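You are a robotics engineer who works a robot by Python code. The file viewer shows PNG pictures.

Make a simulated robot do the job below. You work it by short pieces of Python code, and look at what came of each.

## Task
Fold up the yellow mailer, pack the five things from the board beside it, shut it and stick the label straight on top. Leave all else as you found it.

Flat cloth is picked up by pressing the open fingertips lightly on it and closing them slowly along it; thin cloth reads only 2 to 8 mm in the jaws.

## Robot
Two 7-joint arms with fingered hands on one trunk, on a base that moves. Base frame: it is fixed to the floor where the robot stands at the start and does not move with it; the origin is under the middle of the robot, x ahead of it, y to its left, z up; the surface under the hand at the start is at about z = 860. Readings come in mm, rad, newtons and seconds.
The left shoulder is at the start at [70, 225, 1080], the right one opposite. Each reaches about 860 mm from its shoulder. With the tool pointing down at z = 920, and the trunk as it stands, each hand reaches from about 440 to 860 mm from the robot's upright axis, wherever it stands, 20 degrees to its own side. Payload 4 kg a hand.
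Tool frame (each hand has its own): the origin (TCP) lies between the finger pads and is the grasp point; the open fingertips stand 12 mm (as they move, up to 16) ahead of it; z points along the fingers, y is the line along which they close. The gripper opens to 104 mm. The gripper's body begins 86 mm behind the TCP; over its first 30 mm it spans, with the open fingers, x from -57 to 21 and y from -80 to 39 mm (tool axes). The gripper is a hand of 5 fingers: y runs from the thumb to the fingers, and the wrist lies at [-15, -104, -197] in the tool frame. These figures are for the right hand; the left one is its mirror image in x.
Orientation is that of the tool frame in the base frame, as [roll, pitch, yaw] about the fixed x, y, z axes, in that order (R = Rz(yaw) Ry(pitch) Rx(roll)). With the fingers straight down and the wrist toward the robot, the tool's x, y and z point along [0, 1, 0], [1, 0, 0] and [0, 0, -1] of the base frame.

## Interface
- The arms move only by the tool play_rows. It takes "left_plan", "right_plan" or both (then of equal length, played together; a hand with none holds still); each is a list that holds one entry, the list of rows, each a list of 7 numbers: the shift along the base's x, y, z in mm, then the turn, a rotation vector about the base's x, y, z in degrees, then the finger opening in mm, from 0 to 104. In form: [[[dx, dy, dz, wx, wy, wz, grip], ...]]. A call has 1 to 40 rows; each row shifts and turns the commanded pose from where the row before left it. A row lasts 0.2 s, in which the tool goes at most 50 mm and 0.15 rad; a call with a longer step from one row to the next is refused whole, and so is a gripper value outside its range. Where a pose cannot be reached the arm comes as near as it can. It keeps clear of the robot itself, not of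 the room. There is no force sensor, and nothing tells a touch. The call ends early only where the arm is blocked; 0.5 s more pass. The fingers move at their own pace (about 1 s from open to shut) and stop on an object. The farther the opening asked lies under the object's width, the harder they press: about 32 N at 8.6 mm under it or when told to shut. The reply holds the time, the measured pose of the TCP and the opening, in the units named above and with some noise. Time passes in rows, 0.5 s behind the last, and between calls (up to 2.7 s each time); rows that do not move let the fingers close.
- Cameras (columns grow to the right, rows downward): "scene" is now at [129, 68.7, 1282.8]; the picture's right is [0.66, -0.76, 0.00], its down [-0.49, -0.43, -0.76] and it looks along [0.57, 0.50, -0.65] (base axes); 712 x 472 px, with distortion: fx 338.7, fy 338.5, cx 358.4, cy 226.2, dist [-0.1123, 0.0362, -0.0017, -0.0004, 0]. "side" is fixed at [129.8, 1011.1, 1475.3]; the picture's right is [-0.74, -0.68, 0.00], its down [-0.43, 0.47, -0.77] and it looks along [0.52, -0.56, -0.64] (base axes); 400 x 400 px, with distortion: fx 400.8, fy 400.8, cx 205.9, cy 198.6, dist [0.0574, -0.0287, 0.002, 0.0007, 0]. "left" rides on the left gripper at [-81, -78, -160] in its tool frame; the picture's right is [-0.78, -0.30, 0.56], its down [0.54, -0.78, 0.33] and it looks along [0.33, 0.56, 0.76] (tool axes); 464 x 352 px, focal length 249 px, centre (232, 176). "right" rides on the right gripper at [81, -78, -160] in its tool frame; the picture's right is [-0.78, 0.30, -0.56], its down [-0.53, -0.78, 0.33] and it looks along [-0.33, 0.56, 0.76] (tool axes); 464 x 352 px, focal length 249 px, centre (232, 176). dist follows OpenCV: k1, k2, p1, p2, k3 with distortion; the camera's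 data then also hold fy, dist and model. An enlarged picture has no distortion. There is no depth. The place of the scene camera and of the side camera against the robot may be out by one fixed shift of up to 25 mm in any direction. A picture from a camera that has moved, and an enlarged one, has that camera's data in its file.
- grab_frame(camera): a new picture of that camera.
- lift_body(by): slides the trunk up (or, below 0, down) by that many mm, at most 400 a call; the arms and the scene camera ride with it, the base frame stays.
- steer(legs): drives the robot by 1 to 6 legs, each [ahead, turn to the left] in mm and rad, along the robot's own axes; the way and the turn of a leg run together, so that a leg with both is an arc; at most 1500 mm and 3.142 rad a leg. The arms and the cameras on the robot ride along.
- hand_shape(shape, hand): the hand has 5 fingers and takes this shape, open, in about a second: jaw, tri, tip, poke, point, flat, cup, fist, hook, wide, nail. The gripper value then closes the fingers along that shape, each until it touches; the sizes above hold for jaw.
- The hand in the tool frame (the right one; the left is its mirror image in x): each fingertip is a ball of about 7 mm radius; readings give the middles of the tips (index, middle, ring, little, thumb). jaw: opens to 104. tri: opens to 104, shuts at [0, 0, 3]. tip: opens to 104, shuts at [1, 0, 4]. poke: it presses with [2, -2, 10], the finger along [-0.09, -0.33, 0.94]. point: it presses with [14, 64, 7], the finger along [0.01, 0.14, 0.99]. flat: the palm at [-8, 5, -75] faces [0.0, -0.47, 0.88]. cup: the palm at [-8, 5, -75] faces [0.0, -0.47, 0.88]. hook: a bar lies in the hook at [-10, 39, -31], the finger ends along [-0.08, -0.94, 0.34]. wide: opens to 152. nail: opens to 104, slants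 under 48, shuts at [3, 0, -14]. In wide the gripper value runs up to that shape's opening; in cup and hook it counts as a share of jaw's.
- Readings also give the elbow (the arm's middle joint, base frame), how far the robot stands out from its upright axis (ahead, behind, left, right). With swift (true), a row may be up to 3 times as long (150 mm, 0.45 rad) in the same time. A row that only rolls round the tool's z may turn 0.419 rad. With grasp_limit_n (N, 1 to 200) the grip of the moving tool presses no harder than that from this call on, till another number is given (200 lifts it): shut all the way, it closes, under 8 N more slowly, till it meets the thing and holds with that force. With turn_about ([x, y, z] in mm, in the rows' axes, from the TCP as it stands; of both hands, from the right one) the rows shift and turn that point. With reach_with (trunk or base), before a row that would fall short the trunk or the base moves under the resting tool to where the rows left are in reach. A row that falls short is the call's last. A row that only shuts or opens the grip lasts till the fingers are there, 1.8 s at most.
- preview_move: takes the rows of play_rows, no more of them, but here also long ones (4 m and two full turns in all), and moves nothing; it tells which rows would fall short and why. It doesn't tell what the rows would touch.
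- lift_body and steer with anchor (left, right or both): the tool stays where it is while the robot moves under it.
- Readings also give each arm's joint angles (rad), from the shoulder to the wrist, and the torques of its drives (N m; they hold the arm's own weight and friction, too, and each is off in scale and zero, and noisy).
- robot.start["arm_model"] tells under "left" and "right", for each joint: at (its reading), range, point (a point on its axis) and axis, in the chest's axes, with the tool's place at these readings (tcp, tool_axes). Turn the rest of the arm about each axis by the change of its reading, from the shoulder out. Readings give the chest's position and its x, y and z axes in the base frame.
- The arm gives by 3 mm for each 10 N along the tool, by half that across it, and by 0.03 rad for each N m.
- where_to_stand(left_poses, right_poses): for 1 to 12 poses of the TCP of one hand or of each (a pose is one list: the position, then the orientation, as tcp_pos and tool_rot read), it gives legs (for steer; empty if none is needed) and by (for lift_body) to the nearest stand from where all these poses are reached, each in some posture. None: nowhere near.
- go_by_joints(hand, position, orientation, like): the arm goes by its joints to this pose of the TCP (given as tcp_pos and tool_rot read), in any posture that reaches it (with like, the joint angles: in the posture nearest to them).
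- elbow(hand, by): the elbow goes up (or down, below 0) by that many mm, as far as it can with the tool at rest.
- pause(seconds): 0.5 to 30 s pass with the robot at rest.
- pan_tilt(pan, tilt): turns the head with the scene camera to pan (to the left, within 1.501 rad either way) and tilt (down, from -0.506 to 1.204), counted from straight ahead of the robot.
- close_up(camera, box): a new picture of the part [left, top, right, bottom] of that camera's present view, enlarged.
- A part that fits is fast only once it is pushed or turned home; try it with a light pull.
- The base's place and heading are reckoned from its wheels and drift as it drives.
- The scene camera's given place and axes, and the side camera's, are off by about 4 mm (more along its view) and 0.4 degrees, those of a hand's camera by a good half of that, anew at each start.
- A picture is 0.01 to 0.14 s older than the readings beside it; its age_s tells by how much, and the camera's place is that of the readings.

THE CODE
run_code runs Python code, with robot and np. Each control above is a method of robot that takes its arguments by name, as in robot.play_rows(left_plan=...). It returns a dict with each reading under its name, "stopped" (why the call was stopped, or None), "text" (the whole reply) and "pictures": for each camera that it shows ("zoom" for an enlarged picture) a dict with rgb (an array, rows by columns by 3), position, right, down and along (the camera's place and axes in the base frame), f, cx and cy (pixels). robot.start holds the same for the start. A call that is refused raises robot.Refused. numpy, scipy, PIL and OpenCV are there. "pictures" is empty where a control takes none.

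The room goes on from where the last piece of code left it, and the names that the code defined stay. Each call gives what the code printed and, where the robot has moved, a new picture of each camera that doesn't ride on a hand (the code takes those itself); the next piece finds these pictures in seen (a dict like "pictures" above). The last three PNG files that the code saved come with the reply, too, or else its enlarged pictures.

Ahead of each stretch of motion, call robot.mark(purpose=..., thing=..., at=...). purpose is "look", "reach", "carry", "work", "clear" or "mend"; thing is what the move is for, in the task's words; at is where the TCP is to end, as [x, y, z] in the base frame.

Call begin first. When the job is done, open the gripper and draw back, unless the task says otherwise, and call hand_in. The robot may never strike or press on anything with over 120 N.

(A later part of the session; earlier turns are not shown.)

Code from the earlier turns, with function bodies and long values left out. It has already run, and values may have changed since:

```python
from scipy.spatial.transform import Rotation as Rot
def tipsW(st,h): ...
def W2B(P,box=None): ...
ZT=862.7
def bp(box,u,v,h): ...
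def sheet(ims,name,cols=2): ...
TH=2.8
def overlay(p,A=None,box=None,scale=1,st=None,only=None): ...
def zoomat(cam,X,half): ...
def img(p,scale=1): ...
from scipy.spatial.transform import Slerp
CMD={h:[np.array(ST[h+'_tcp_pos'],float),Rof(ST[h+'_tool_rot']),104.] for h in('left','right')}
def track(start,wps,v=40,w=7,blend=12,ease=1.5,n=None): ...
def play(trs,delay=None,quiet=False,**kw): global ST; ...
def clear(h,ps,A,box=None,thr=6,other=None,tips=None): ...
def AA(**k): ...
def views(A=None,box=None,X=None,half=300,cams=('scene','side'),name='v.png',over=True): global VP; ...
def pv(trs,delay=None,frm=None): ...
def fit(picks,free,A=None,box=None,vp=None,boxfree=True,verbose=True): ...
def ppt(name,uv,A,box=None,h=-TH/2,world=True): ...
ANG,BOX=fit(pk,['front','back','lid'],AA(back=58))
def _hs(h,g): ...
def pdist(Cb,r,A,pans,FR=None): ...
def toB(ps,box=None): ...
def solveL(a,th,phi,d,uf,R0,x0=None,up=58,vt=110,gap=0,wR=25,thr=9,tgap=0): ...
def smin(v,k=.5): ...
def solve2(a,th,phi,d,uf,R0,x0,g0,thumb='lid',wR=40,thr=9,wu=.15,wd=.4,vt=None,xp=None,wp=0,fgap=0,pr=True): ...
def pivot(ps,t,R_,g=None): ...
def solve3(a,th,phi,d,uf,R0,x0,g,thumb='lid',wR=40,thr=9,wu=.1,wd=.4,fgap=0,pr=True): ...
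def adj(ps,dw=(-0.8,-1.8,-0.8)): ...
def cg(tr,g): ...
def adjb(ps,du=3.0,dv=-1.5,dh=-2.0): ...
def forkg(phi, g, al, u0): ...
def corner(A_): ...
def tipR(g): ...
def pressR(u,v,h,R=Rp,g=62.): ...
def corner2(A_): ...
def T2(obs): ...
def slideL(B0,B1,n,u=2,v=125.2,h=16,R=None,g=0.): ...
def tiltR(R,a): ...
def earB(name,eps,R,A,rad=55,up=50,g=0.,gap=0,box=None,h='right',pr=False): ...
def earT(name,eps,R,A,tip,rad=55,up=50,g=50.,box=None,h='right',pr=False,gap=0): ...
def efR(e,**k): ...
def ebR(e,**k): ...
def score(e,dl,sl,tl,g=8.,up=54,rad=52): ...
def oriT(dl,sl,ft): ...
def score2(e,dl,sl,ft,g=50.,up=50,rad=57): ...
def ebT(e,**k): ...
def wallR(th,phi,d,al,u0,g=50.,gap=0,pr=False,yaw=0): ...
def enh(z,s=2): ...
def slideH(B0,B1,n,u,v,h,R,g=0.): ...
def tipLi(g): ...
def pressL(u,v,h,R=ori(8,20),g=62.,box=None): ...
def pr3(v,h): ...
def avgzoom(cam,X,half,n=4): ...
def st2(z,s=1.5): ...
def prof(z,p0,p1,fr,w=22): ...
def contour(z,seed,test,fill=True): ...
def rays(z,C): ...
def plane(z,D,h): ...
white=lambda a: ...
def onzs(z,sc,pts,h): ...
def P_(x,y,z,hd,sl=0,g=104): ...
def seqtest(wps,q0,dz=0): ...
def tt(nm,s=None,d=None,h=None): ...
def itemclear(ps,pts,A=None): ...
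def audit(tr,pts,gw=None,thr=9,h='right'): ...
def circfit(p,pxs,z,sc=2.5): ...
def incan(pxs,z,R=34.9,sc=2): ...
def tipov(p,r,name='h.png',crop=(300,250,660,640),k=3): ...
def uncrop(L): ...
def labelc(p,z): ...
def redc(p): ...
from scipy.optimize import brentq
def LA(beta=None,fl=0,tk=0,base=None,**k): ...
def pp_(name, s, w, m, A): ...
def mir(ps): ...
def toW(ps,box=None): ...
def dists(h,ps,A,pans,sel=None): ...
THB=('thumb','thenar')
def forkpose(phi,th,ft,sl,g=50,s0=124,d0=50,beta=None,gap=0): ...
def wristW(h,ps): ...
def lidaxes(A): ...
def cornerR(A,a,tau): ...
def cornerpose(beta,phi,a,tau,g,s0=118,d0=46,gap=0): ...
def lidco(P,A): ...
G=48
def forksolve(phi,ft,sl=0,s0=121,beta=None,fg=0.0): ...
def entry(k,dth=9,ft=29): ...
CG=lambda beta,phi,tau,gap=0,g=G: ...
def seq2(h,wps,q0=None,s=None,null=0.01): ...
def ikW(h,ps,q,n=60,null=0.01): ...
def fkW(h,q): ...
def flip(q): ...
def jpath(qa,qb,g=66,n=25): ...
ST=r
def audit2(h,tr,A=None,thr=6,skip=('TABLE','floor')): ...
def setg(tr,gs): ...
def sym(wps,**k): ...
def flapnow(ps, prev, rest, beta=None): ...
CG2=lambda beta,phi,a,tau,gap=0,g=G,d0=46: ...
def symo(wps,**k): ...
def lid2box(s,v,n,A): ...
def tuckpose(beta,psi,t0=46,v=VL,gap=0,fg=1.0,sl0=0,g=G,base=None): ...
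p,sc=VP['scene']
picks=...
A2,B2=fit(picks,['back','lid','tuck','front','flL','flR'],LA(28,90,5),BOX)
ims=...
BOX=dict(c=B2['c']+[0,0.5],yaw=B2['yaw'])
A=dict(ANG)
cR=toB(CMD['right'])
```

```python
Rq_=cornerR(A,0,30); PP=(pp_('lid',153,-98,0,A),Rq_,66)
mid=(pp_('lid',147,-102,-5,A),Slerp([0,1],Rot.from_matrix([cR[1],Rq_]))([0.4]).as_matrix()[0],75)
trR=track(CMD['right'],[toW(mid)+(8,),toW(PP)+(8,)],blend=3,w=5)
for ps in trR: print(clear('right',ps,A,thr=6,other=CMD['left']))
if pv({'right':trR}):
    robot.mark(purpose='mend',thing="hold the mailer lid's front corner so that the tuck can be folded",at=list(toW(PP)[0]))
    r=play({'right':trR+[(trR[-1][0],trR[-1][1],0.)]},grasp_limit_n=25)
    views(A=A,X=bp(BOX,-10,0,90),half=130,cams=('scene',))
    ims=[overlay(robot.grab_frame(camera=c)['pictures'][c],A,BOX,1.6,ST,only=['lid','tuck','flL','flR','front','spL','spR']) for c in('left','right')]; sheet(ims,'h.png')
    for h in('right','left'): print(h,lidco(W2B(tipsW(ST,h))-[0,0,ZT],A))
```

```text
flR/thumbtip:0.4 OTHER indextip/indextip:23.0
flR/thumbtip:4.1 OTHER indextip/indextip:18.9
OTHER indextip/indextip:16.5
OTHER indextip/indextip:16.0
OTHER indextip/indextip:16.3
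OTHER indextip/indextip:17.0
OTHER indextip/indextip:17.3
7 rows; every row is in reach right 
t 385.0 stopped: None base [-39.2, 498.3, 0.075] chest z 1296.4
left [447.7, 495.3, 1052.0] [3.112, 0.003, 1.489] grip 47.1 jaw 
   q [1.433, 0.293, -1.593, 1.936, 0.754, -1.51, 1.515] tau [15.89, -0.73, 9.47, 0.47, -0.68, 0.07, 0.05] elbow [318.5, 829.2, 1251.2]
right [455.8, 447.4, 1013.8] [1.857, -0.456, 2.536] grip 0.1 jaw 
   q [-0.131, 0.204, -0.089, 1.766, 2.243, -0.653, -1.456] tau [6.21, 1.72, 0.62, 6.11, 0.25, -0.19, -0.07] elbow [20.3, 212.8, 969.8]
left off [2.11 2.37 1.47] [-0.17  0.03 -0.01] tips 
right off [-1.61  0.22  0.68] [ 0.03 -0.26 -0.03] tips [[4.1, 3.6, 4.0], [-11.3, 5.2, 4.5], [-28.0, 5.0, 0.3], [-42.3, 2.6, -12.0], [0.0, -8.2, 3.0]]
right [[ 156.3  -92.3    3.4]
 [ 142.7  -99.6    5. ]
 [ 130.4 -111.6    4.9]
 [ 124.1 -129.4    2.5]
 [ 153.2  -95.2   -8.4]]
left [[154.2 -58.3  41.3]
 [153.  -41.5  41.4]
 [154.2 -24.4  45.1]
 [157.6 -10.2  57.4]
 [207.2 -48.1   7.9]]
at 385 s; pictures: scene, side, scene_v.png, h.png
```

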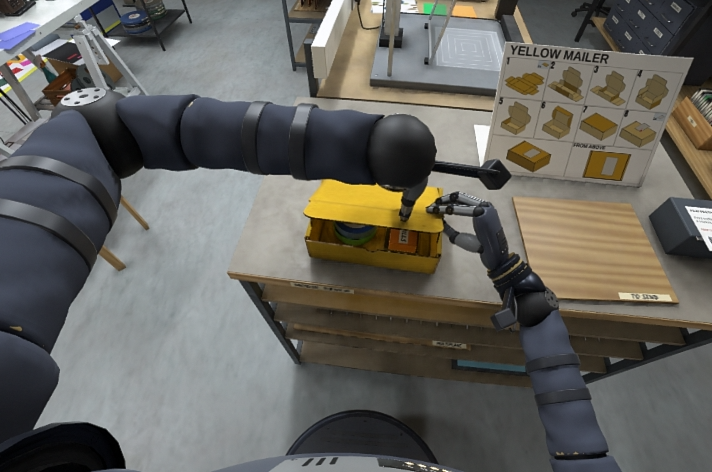

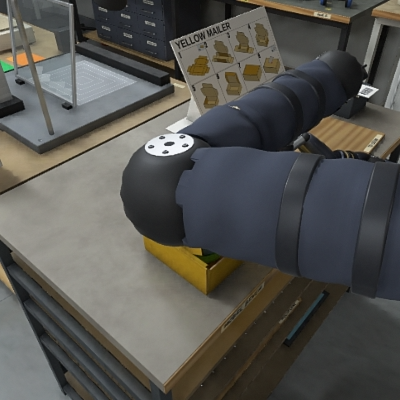

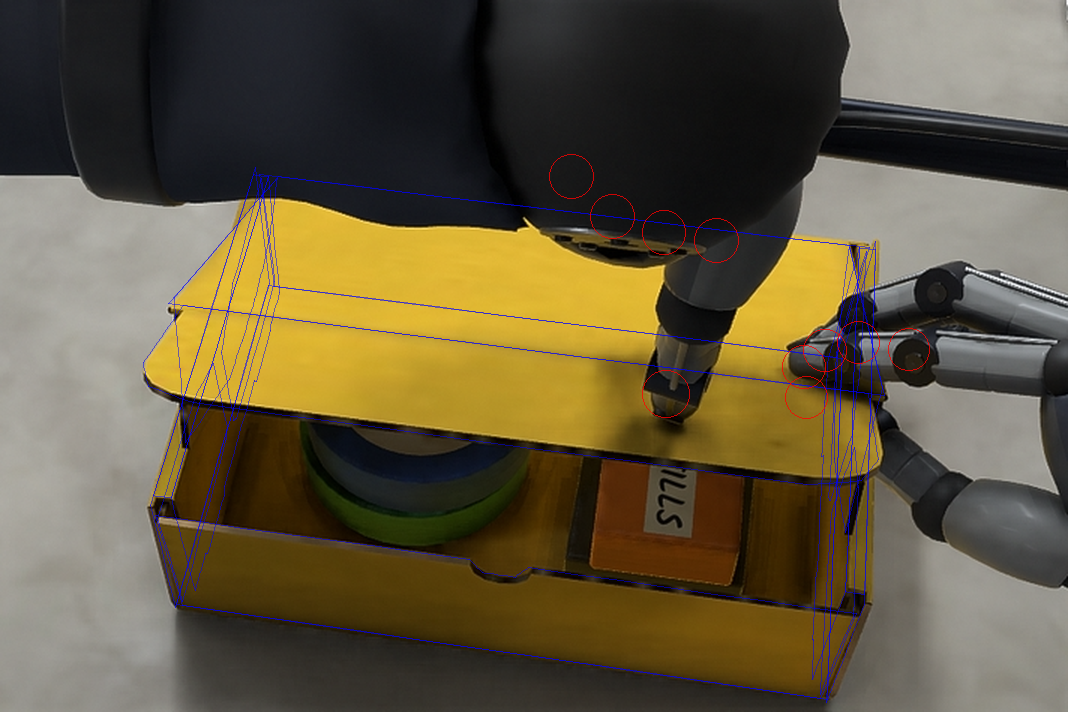

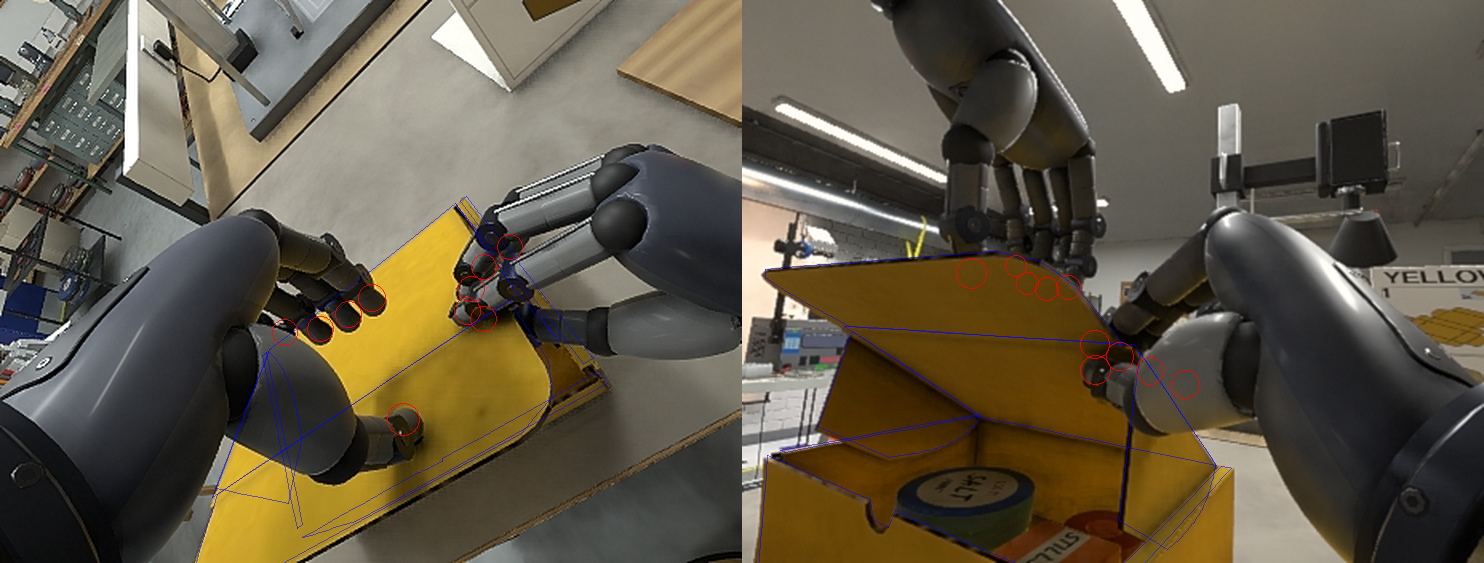

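```python
ANG.update(lid=58.5,tuck=0); bN=180-ANG['back']-ANG['lid']; VL=-50.0
offL=np.array([2.1,2.4,1.5])
def TW(beta,psi,**k):
    ps=toW(tuckpose(beta,psi,v=VL,**k)[0]); return (ps[0]-offL*0.7,ps[1],G)
wps=[TW(bN,p,t0=44,fg=5,sl0=s0_)+(7,) for p,s0_ in [(12,2),(28,5),(44,9),(58,14),(70,18)]]
print(CMD['left'][0],[w[0].round() for w in wps])
trL=cg(track(CMD['left'],wps,blend=3,w=5),G)
print(clear('left',trL[-1],LA(bN,90,66),thr=4,other=CMD['right']))
if pv({'left':trL}):
    robot.mark(purpose='work',thing="fold the mailer lid's tuck inward",at=list(trL[-1][0]))
    r=play({'left':trL})
    A1=LA(bN,89.5,62)
    views(A=A1,X=bp(BOX,-10,0,90),half=130,cams=('scene',))
    ims=[overlay(robot.grab_frame(camera=c)['pictures'][c],A1,BOX,1.6,ST,only=['lid','tuck','flL','flR','front','spL','spR']) for c in('left','right')]; sheet(ims,'h.png')
    for h in('right','left'): print(h,lidco(W2B(tipsW(ST,h))-[0,0,ZT],A1))
```

```text
[ 445.59  492.93 1050.53] [array([ 439.,  494., 1043.]), array([ 434.,  494., 1033.]), array([ 432.,  494., 1023.]), array([ 432.,  494., 1017.]), array([ 434.,  494., 1012.])]
lid/middletip:3.4 lid/indextip:3.6 tuck/thumbtip:-3.1 OTHER indextip/indextip:20.4
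10 rows; every row is in reach left 
t 387.5 stopped: None base [-39.2, 498.3, 0.075] chest z 1298.8
left [434.0, 494.4, 1018.2] [2.697, 0.002, 1.548] grip 49.0 jaw 
   q [1.332, 0.243, -1.869, 2.075, 0.14, -1.686, 1.85] tau [11.28, -0.63, 6.29, 0.43, 0.11, 0.15, -0.04] elbow [314.8, 813.0, 1217.4]
right [457.4, 447.3, 1011.9] [1.856, -0.457, 2.539] grip 0.1 jaw 
   q [-0.129, 0.195, -0.086, 1.747, 2.248, -0.67, -1.471] tau [11.61, -0.41, 0.9, 11.56, 2.11, -1.4, 0.36] elbow [22.2, 219.0, 975.5]
left off [0.2  0.56 6.22] [-0.11  0.38 -0.46] tips [[-6.2, 30.9, 3.7], [10.6, 30.9, 4.2], [27.7, 30.7, 0.4], [42.1, 33.5, -11.9], [-0.2, -35.1, 1.3]]
right off [-0.01  0.12 -1.22] [ 0.11 -0.25  0.12] tips 
right [[ 157.6  -91.5    1.6]
 [ 141.6 -100.8    3. ]
 [ 126.9 -111.     3.3]
 [ 121.6 -129.3    2.9]
 [ 150.9  -95.9   -9.7]]
left [[155.9 -57.6  17.3]
 [155.4 -40.8  17. ]
 [158.5 -23.6  19.1]
 [167.   -9.2  28.3]
 [195.1 -51.1 -35.9]]
at 387 s; pictures: scene, side, scene_v.png, h.png
```

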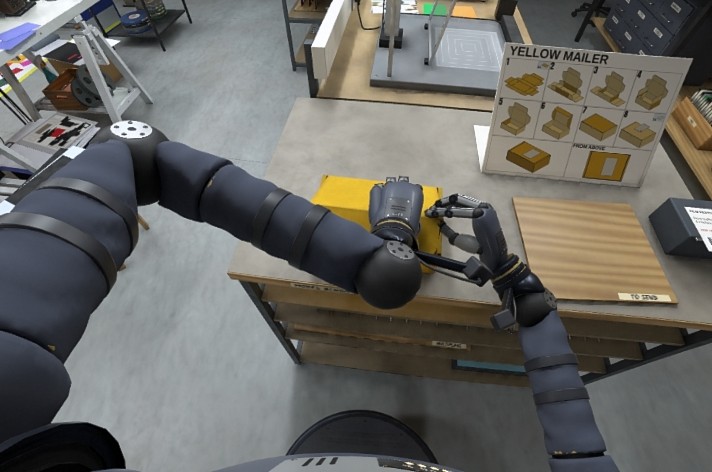

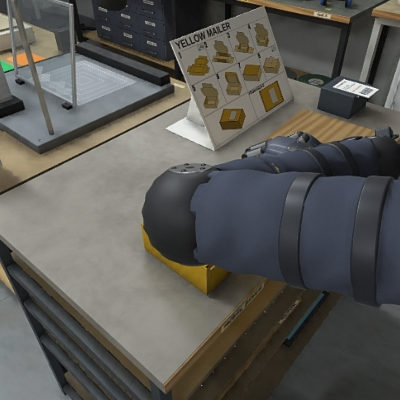

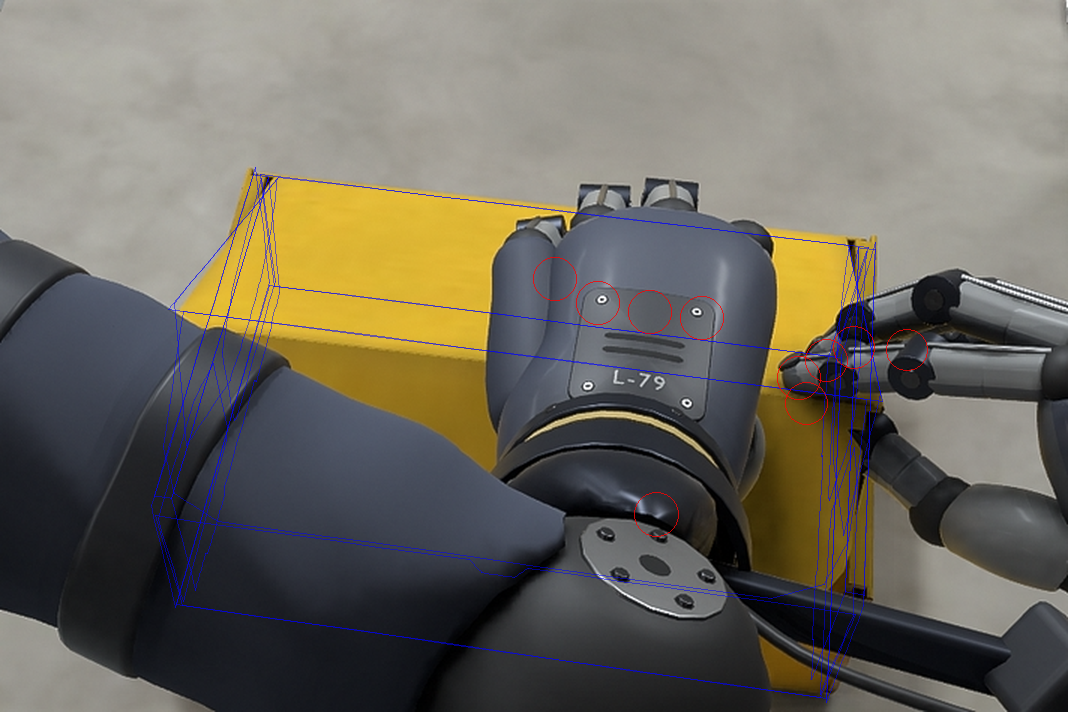

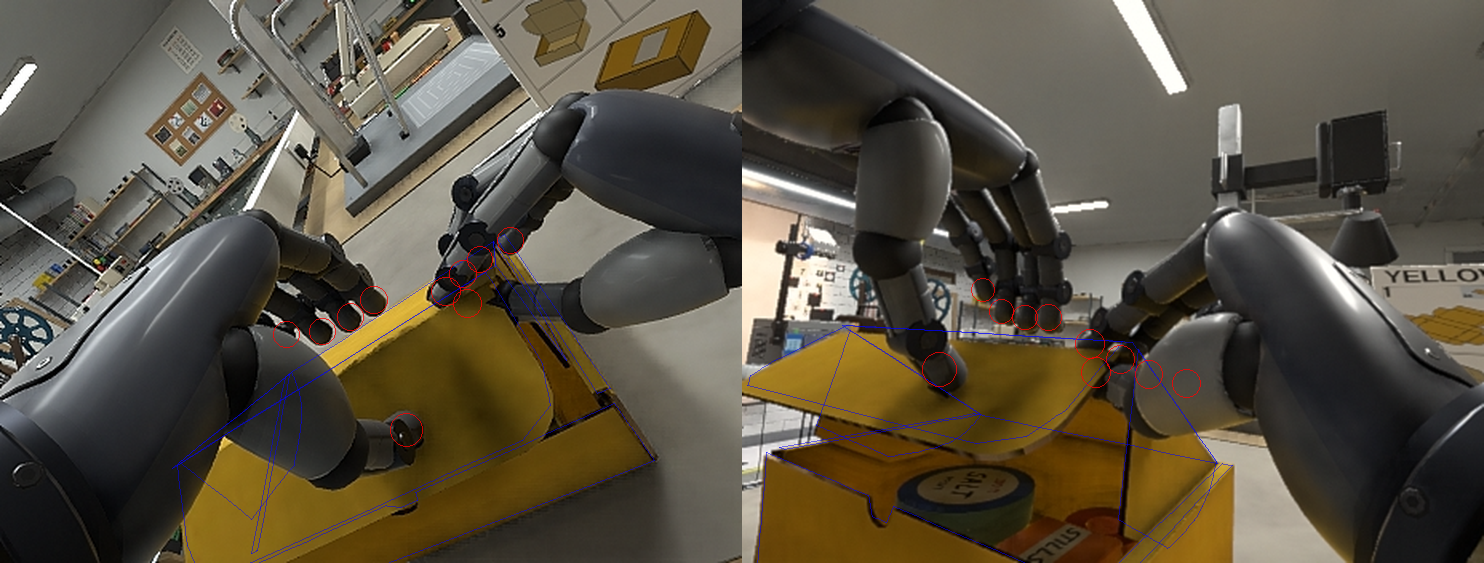

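```python
tw=tipsW(ST,'right')[4]
zs=[zoomat('right',tw,35),zoomat('left',tw,45),zoomat('scene',tw,35)]
sheet([enh(z,1.5 if i<2 else 1) for i,z in enumerate(zs)],'h.png')
views(A=A1,cams=('left','right'),over=False)
```

```text
at 387 s; pictures: h.png, left_v.png, right_v.png
```

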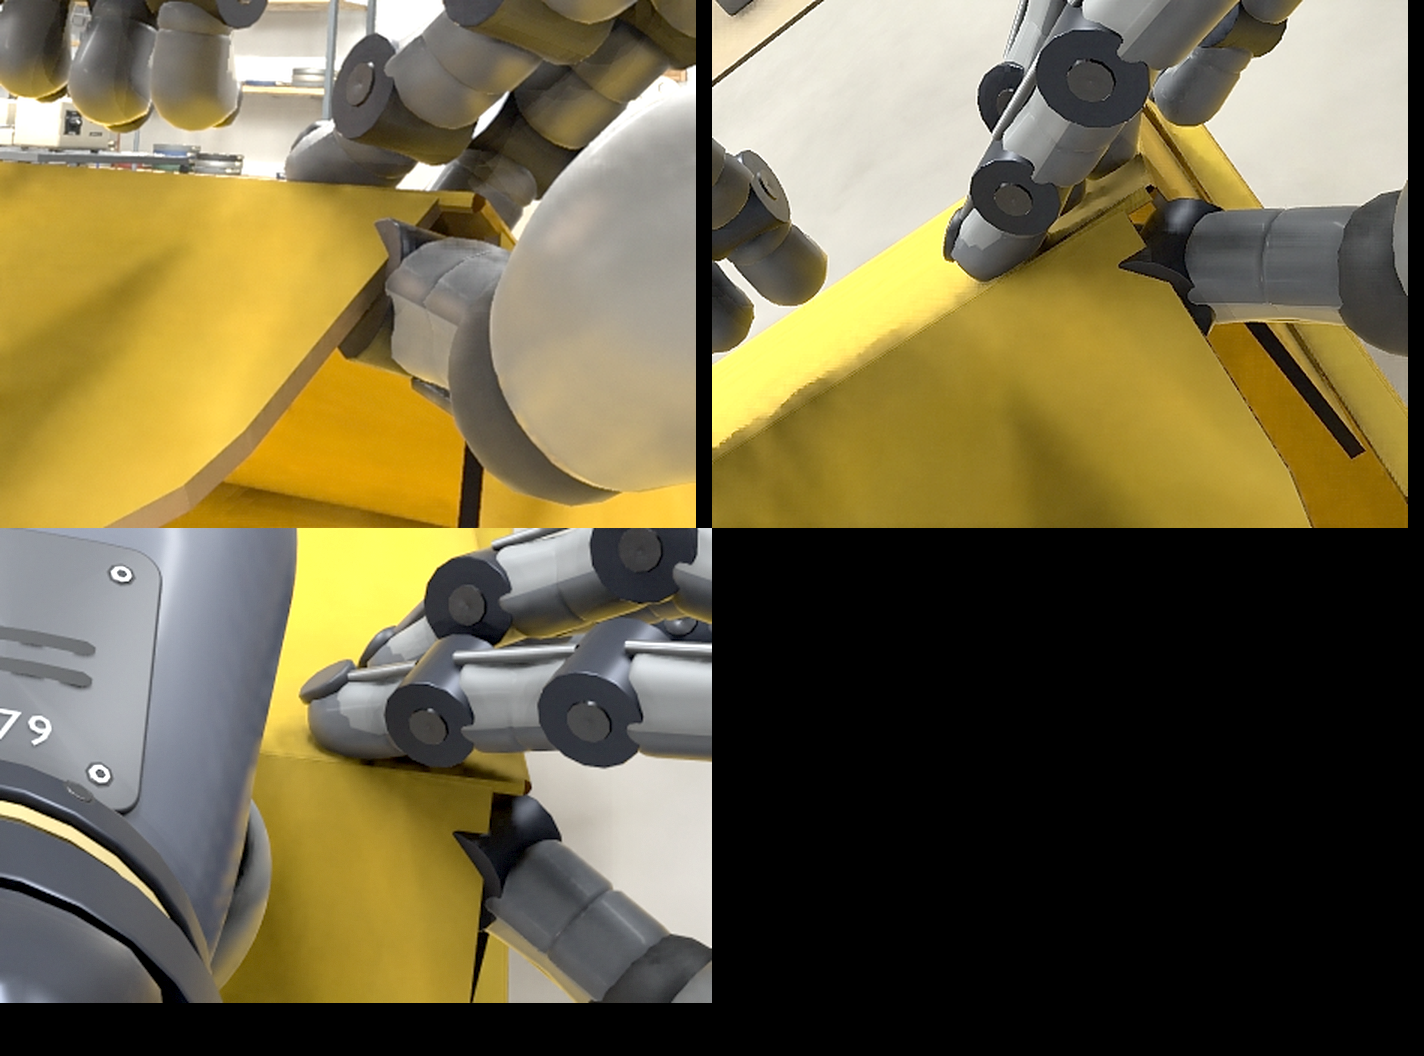

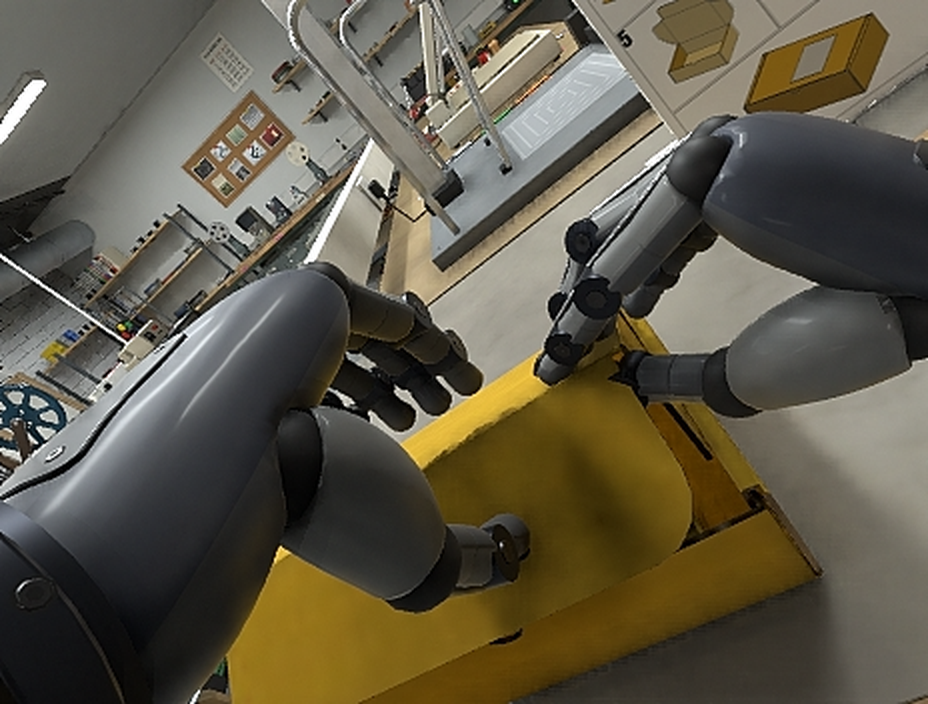

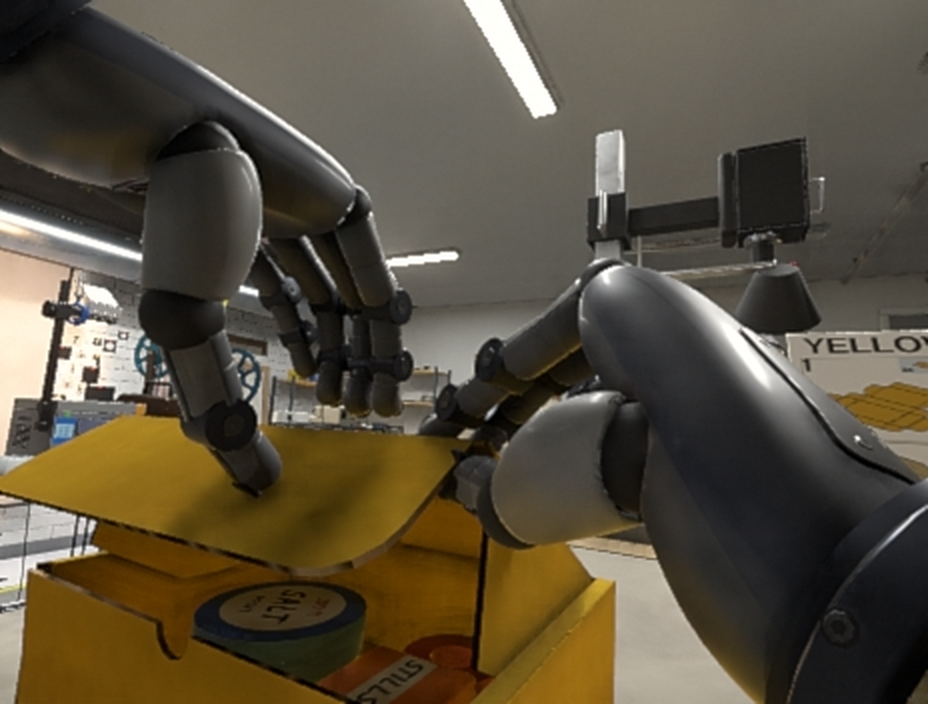

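```python
picks=[('left',(621,312),'outR',(85.8,-202.5)),('left',(820,573),'front',(-84.3,-126),-2.8),('left',(767,505),'front',(-157.6,-126)),('left',(709,458),'flR',(293.3,-181.4)),('left',(682,547),'tuck',(390,-91)),
('right',(479,672),'flR',(293.3,-181.4)),('right',(30,572),'front',(-157.6,126)),('right',(320,570),'tuck',(390,-91)),('right',(614,582),'outR',(85.8,-202.5))]
A2,B2=fit(picks,['lid','tuck'],A1,BOX); print(180-A2['back']-A2['lid'])
print('back outer face u at h=55',ppt('back',(84.3+55,0),ANG,h=-TH,world=False))
Lposes=[TW(29,p,t0=44,fg=3) for p in(50,80,110)]+[TW(19,110,t0=44,fg=0)]
for hd,sl,ft,v_ in [(65,15,0,-85),(75,15,5,-85),(65,25,0,-85),(70,25,0,-75),(80,15,10,-80)]:
    R_=oriT(hd,sl,ft); T=_hs('right',30)[3][4]
    f=lambda u: dists('right',(np.array([u,v_,55])-R_@T,R_,30),LA(29,90,60),['back','lid','outR'])[0]
    u=130
    while f(u)>0: u-=1
    ps=(np.array([u+.5,v_,55])-R_@T,R_,30)
    print(hd,sl,ft,v_,u,clear('right',toW(ps),LA(29,90,60),thr=5),[clear('right',toW(ps),LA(29,90,60),thr=-9,other=L) for L in Lposes],wristW('right',ps))
```

```text
box [507.93 544.33] 0.27 {'lid': 59.9, 'tuck': 61.8} res mm [15.18  0.73  3.13  3.58  5.23  3.61  2.88  5.24  2.16]
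28.767113423444293
back outer face u at h=55 [84.45  0.   53.62]
65 15 0 -85 100 back/thumb:-0.2 back/thumbtip:0.8 lid/thumb:0.4 lid/thumbtip:1.4 ['', '', '', ''] (array([ 564.,  334., 1090.]), 560)
75 15 5 -85 99 back/thumb:-0.0 back/thumbtip:1.0 lid/thumb:0.6 lid/thumbtip:1.6 ['', '', '', ''] (array([ 570.,  329., 1088.]), 566)
65 25 0 -85 102 back/thumb:-0.3 back/thumbtip:1.4 lid/thumb:0.0 lid/thumbtip:2.6 ['', '', '', ''] (array([ 553.,  309., 1065.]), 559)
70 25 0 -75 100 back/thumb:-0.5 back/thumbtip:1.0 lid/thumb:-0.1 lid/thumbtip:2.2 ['', '', '', ''] (array([ 565.,  315., 1065.]), 570)
80 15 10 -80 99 back/thumb:-0.2 back/thumbtip:0.8 lid/thumb:0.4 lid/thumbtip:1.5 ['', '', '', ''] (array([ 566.,  333., 1086.]), 564)
at 387 s; pictures: none, as the robot has not moved
```

```python
ANG.update(lid=59.7); bN=29.0; A=LA(bN,89.5,52)
Rb_=oriT(75,15,2); T30=_hs('right',30)[3][4]
f=lambda u: dists('right',(np.array([u,-85,58])-Rb_@T30,Rb_,30),A,['back','lid','outR'])[0]
u0=brentq(f,92,115); BLK=lambda du:(np.array([u0+du,-85,58])-Rb_@T30,Rb_,30); print(u0)
cR=toB(CMD['right']); sl=Slerp([0,1],Rot.from_matrix([cR[1],Rb_]))
R1=(cR[0]-42*cR[1][:,2],cR[1],30); R2=(np.array([35,-185,135.]),sl([0.5]).as_matrix()[0],30); R3=(BLK(26)[0]+[0,-40,35],sl([0.93]).as_matrix()[0],30)
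tA=[(CMD['right'][0],CMD['right'][1],30.)]*2
tB=cg(track(CMD['right'],[toW(R1)+(14,),toW(R2)+(34,),toW(R3)+(34,),toW(BLK(8))+(16,)],blend=9,w=7.5),30)
e=TW(bN,55,t0=44,fg=5,sl0=18); print(e[0]-CMD['left'][0])
tL=cg(track(CMD['left'],[e],v=5,ease=1),G)
for i,ps in enumerate(tB): print(i,toB(ps)[0].round(),clear('right',ps,A,thr=8,other=e))
ok=pv({'right':tA+tB,'left':tL})
```

```text
97.67949159462422
[-3.61  0.05  3.14]
0 [ -51. -102.  152.] tuck/thumb:7.2 tuck/thumbtip:7.9 flR/thumbtip:4.9 flR/thumb:7.9 OTHER index/indextip:23.3
1 [ -56. -113.  155.] tuck/thumbtip:4.6 flR/thumbtip:3.3
2 [ -62. -124.  158.] tuck/thumbtip:4.1 flR/thumbtip:7.1
3 [ -61. -136.  160.] 
4 [ -42. -147.  155.] 
5 [ -20. -158.  149.] 
6 [   1. -168.  144.] 
7 [  23. -179.  138.] 
8 [  45. -176.  132.] 
9 [  68. -157.  124.] 
10 [  91. -137.  116.] 
11 [ 114. -117.  108.] 
12 [ 126. -101.   99.] 
13 [122. -89.  89.] 
14 [117. -78.  79.] 
15 [113. -68.  70.] 
16 [111. -64.  67.] back/thumb:7.6
19 rows; every row is in reach left
at 387 s; pictures: scene, side
```

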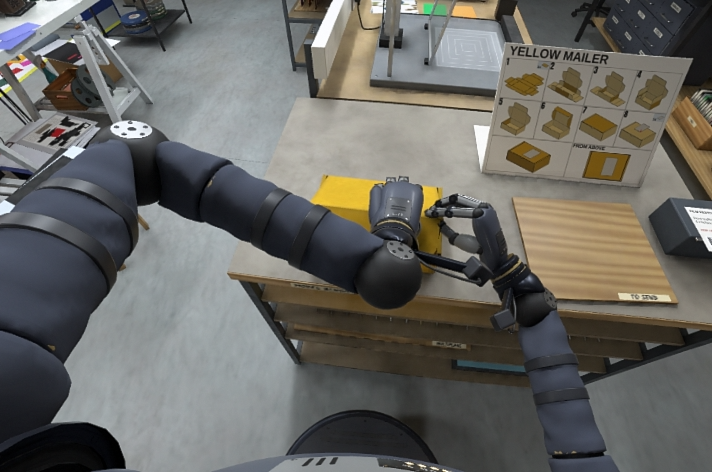

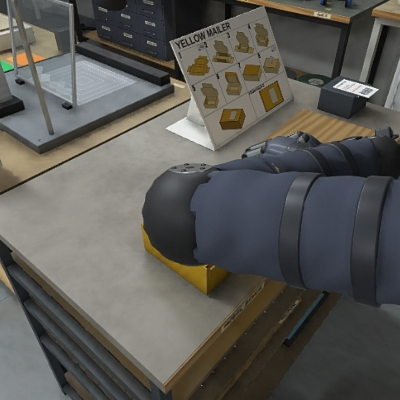

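```python
e=TW(29.5,51,t0=44,fg=5,sl0=18); tL=cg(track(CMD['left'],[e],v=5,ease=1),G)
tA=[(CMD['right'][0],CMD['right'][1],0.)]+[(CMD['right'][0],CMD['right'][1],33.)]*3
robot.mark(purpose='reach',thing="the mailer's back wall, to keep the box from sliding",at=list(toW(BLK(0))[0]))
r=play({'right':tA+cg(tB,33),'left':tL},grasp_limit_n=200)
A1=LA(29,89.5,48)
views(A=A1,X=bp(BOX,0,0,90),half=130,cams=('scene','left','right'))
for h in('right','left'): print(h,lidco(W2B(tipsW(ST,h))-[0,0,ZT],A1))
```

```text
t 392.2 stopped: None base [-39.2, 498.3, 0.075] chest z 1298.9
left [429.8, 495.7, 1021.3] [2.826, 0.006, 1.554] grip 46.7 jaw 
   q [1.351, 0.26, -1.792, 2.07, 0.309, -1.646, 1.798] tau [14.32, 0.13, 8.52, 0.79, -0.71, -0.14, -0.04] elbow [318.0, 818.1, 1224.7]
right [618.4, 478.8, 930.9] [2.873, 0.034, 2.864] grip 34.8 jaw 
   q [0.89, 0.33, -0.798, 0.965, 1.536, -0.986, -1.098] tau [19.16, 1.32, 4.09, 5.12, 0.72, 0.45, -0.04] elbow [301.4, 205.9, 1111.5]
left off [-0.34  1.81  1.48] [-0.35 -0.08 -0.11] tips [[-6.2, 30.9, 3.7], [10.6, 30.9, 4.2], [27.7, 30.7, 0.4], [42.1, 33.5, -11.9], [-0.2, -32.2, 3.5]]
right off [0.83 0.33 0.97] [-0.13  0.02 -0.05] tips [[6.4, 23.1, 4.1], [-9.7, 22.8, 4.1], [-28.0, 24.2, -0.1], [-43.4, 25.9, -11.9], [0.1, -24.7, 3.0]]
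right [[-26.2 -39.8  12.3]
 [-39.5 -44.2  20.2]
 [-52.4 -48.7  33.2]
 [-58.8 -54.   50.8]
 [-26.9 -86.3  -0.3]]
left [[157.9 -56.1  18.4]
 [157.5 -39.3  17.9]
 [160.3 -22.2  20.3]
 [167.4  -7.7  30.7]
 [201.  -50.1 -27.7]]
at 392 s; pictures: scene, side, scene_v.png, left_v.png, right_v.png
```

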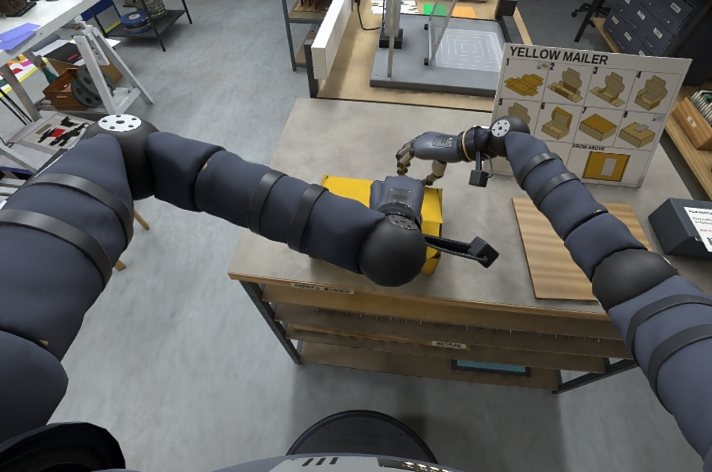

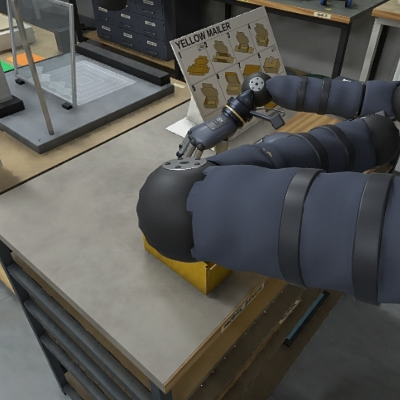

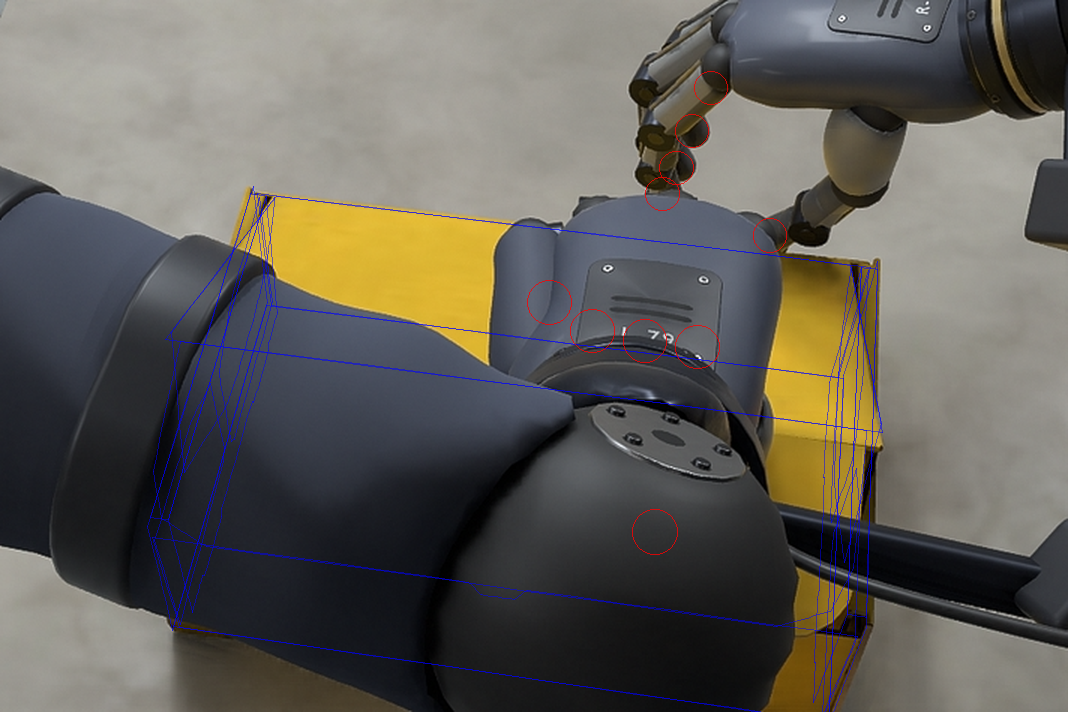

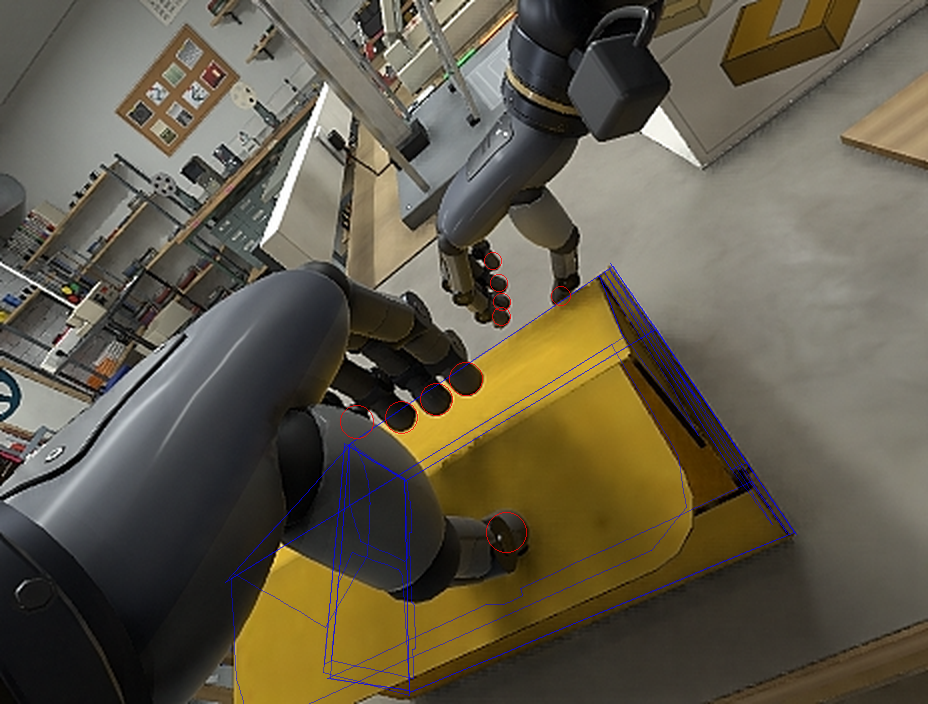

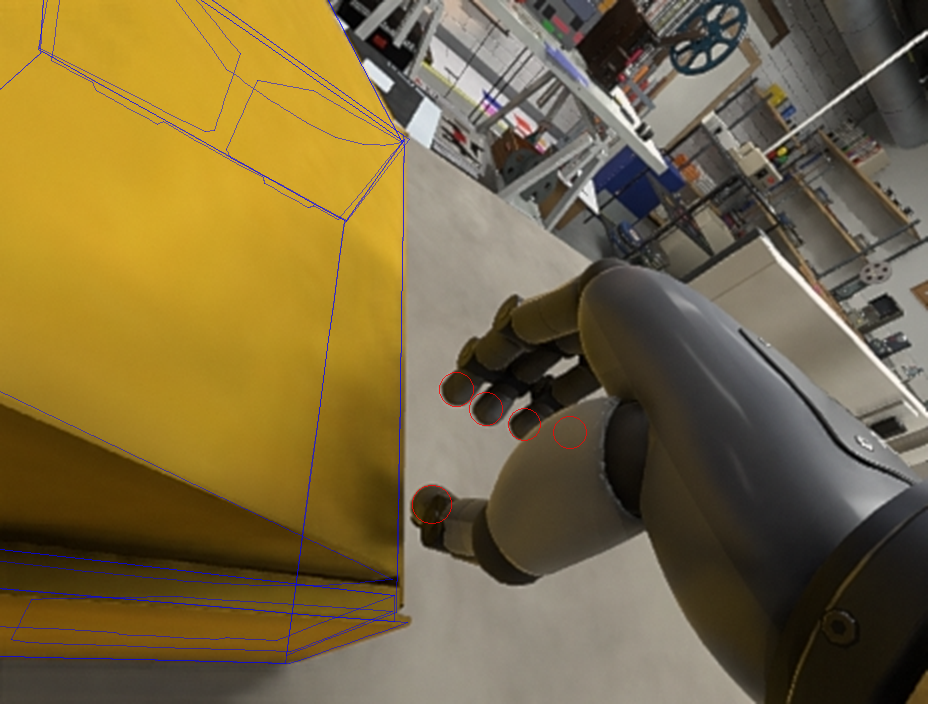

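```python
picks=[('scene',(882,447),'lid',(322.3,-118)),('left',(631,356),'lid',(322.3,-118)),('left',(704,446),'flR',(293.3,-181.4)),('left',(680,553),'tuck',(383,-107)),('left',(793,535),'front',(-84.3,-126),-2.8),('scene',(174,630),'front',(-84.3,126),-2.8),('scene',(872,624),'front',(-157.6,-126))]
A2,B2=fit(picks,['lid','tuck'],A1,BOX,boxfree=False); bN=180-A2['back']-A2['lid']; print(bN)
th=lidco(W2B(tipsW(ST,'left'))-[0,0,ZT],A2)[4]; ds,dn=th[0]-164.5,-th[2]; rr=np.hypot(ds,dn); t_=np.sqrt(rr**2-7.8**2); print('t',t_,'psi',np.degrees(np.arctan2(dn,ds)+np.arctan2(7.8,t_)))
```

```text
box [507.64 544.45] -0.85 {'lid': 62.2, 'tuck': 31.5} res mm [ 1.87  1.65  1.26 11.09  1.27  1.98  6.57]
26.54096005814229
t 41.35480625030179 psi 37.67243550836144
at 392 s; pictures: none, as the robot has not moved
```

```python
ANG.update(lid=62.2)
tR=cg(track(CMD['right'],[toW(BLK(0.3))],v=4,ease=1),33)
wps=[TW(b,p,t0=42,fg=2,sl0=s0_)+(6,) for b,p,s0_ in [(26.8,48,18),(27.5,64,20),(29,80,24),(30.5,96,28),(30.5,112,32)]]
print(CMD['left'][0],[w[0].round() for w in wps],[round(np.degrees(np.arccos(-w[1][2,2]))) for w in wps])
tL=cg(track(CMD['left'],wps,blend=3,w=4.5),G)
trs={'right':tR,'left':[tuple(CMD['left'])]+tL}
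print(clear('left',tL[-1],LA(30.5,90,110),thr=4,other=tR[-1]))
if pv(trs):
    robot.mark(purpose='work',thing="fold the mailer lid's tuck in behind the front wall",at=list(tL[-1][0]))
    r=play(trs)
    A1=LA(30,89.5,107)
    views(A=A1,X=bp(BOX,-20,0,90),half=130,cams=('side','left','right'))
    for h in('right','left'): print(h,lidco(W2B(tipsW(ST,h))-[0,0,ZT],A1))
```

```text
[ 430.14  493.89 1019.82] [array([ 428.,  494., 1014.]), array([ 432.,  494., 1006.]), array([ 439.,  494., 1003.]), array([ 448.,  494., 1001.]), array([457., 493., 997.])] [18, 20, 25, 28, 32]
lid/middletip:3.1 lid/indextip:3.3 tuck/thumbtip:-0.2
10 rows; every row is in reach left 
t 395.3 stopped: None base [-39.2, 498.3, 0.075] chest z 1300.8
left [455.1, 493.6, 999.1] [2.589, 0.001, 1.549] grip 47.4 jaw 
   q [1.293, 0.22, -1.951, 1.979, -0.021, -1.655, 1.906] tau [15.18, 0.37, 8.71, 0.18, -1.15, -0.38, 0.05] elbow [311.0, 807.7, 1205.8]
right [610.5, 478.7, 932.3] [2.873, 0.034, 2.864] grip 34.5 jaw 
   q [0.881, 0.358, -0.829, 1.016, 1.548, -0.967, -1.066] tau [19.31, 0.87, 4.04, 4.76, 0.67, 0.23, -0.03] elbow [298.3, 198.2, 1109.8]
left off [-1.66  0.1   2.43] [-0.05  0.34 -0.4 ] tips [[-6.2, 30.9, 3.7], [10.6, 30.9, 4.2], [27.7, 30.7, 0.4], [42.1, 33.5, -11.9], [-0.6, -32.9, 2.8]]
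right off [0.63 0.12 2.37] [-0.13  0.02 -0.05] tips [[6.4, 23.1, 4.1], [-9.7, 22.8, 4.1], [-28.0, 24.2, -0.1], [-43.4, 25.9, -11.9], [0.0, -24.3, 3.4]]
right [[-18.5 -40.   10.1]
 [-31.6 -44.4  18.2]
 [-44.3 -48.9  31.3]
 [-50.3 -54.3  49.1]
 [-19.7 -86.1  -2.7]]
left [[130.7 -58.   13.9]
 [130.1 -41.2  13.7]
 [133.5 -24.1  15.4]
 [142.9  -9.7  23.7]
 [161.7 -52.1 -41.8]]
at 395 s; pictures: scene, side, side_v.png, left_v.png, right_v.png
```

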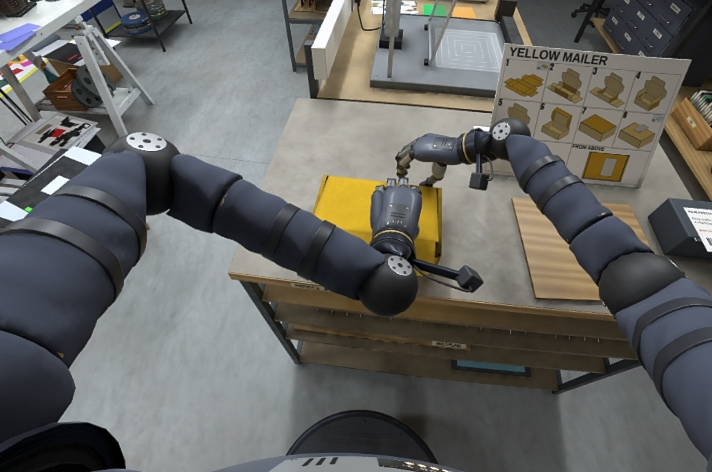

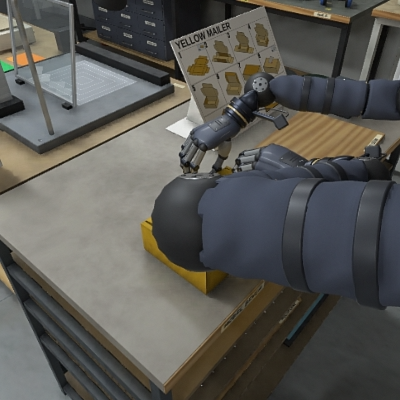

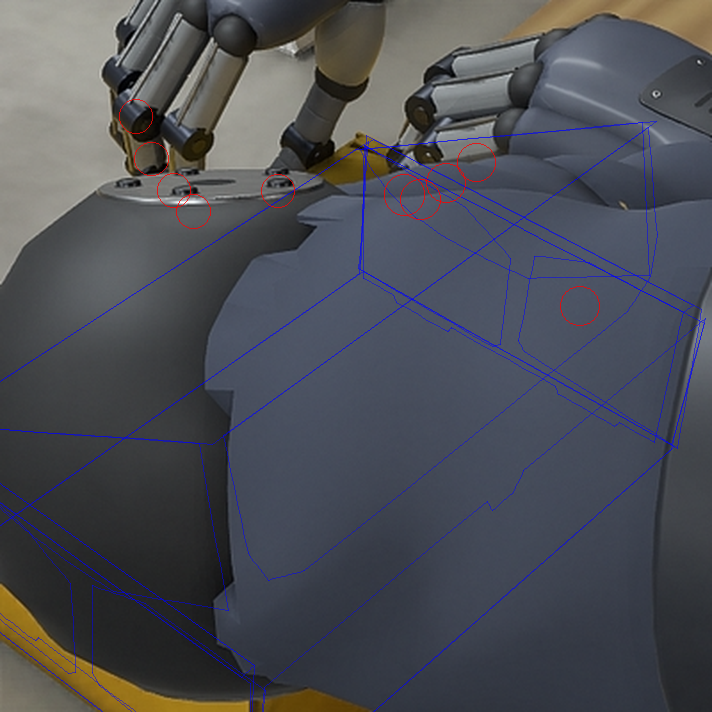

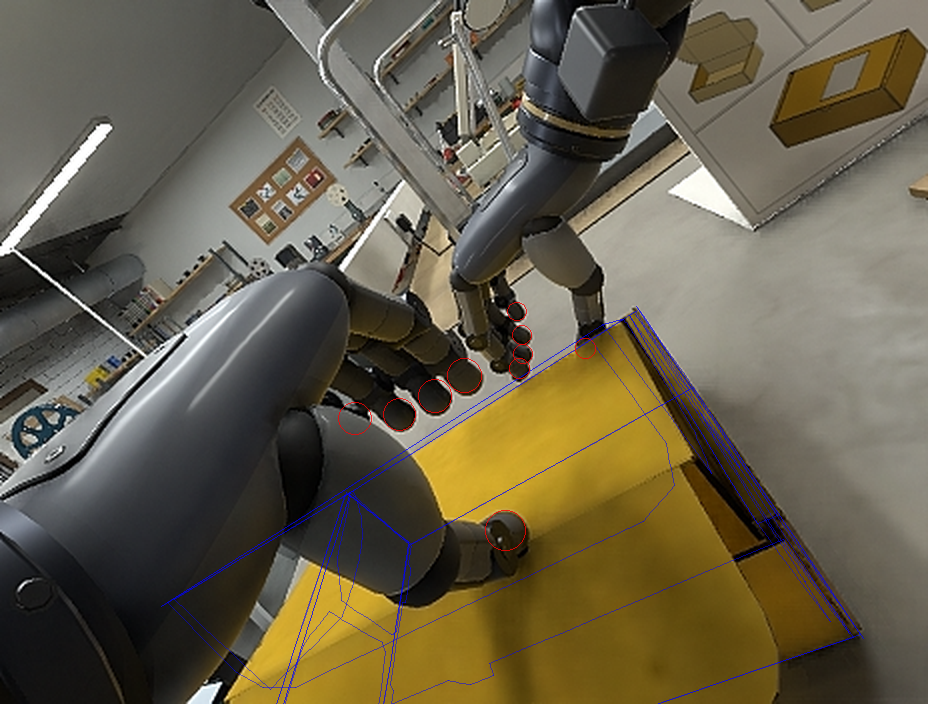

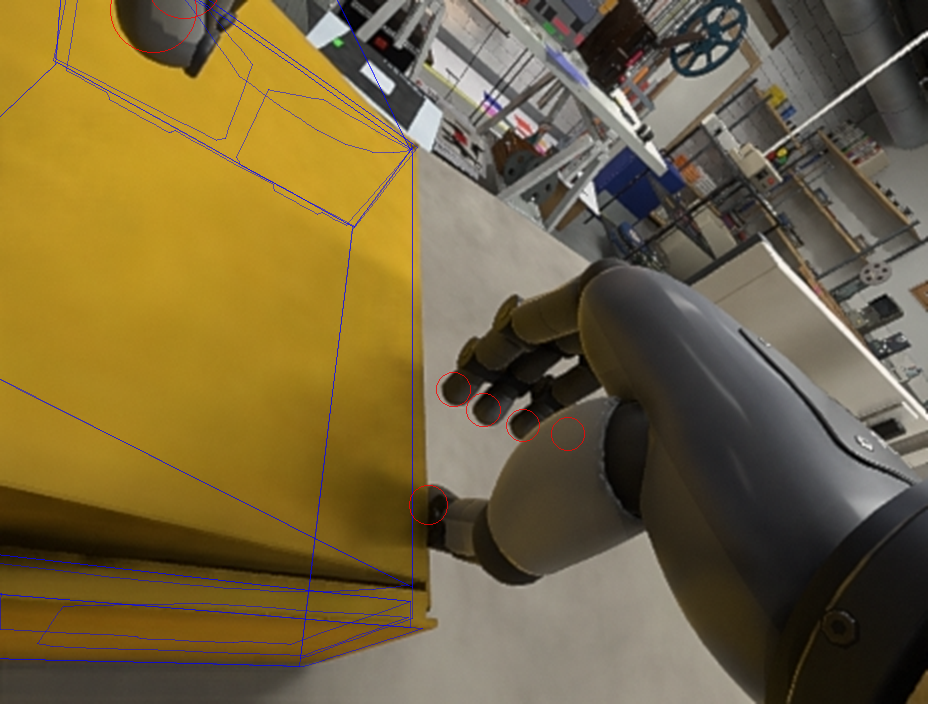

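```python
views(A=A1,X=bp(BOX,-20,0,90),half=140,cams=('scene','left'),over=False)
z=zoomat('side',bp(BOX,0,120,60),110); img(z,2).save('h.png')
```

```text
at 395 s; pictures: scene_v.png, left_v.png, h.png
```

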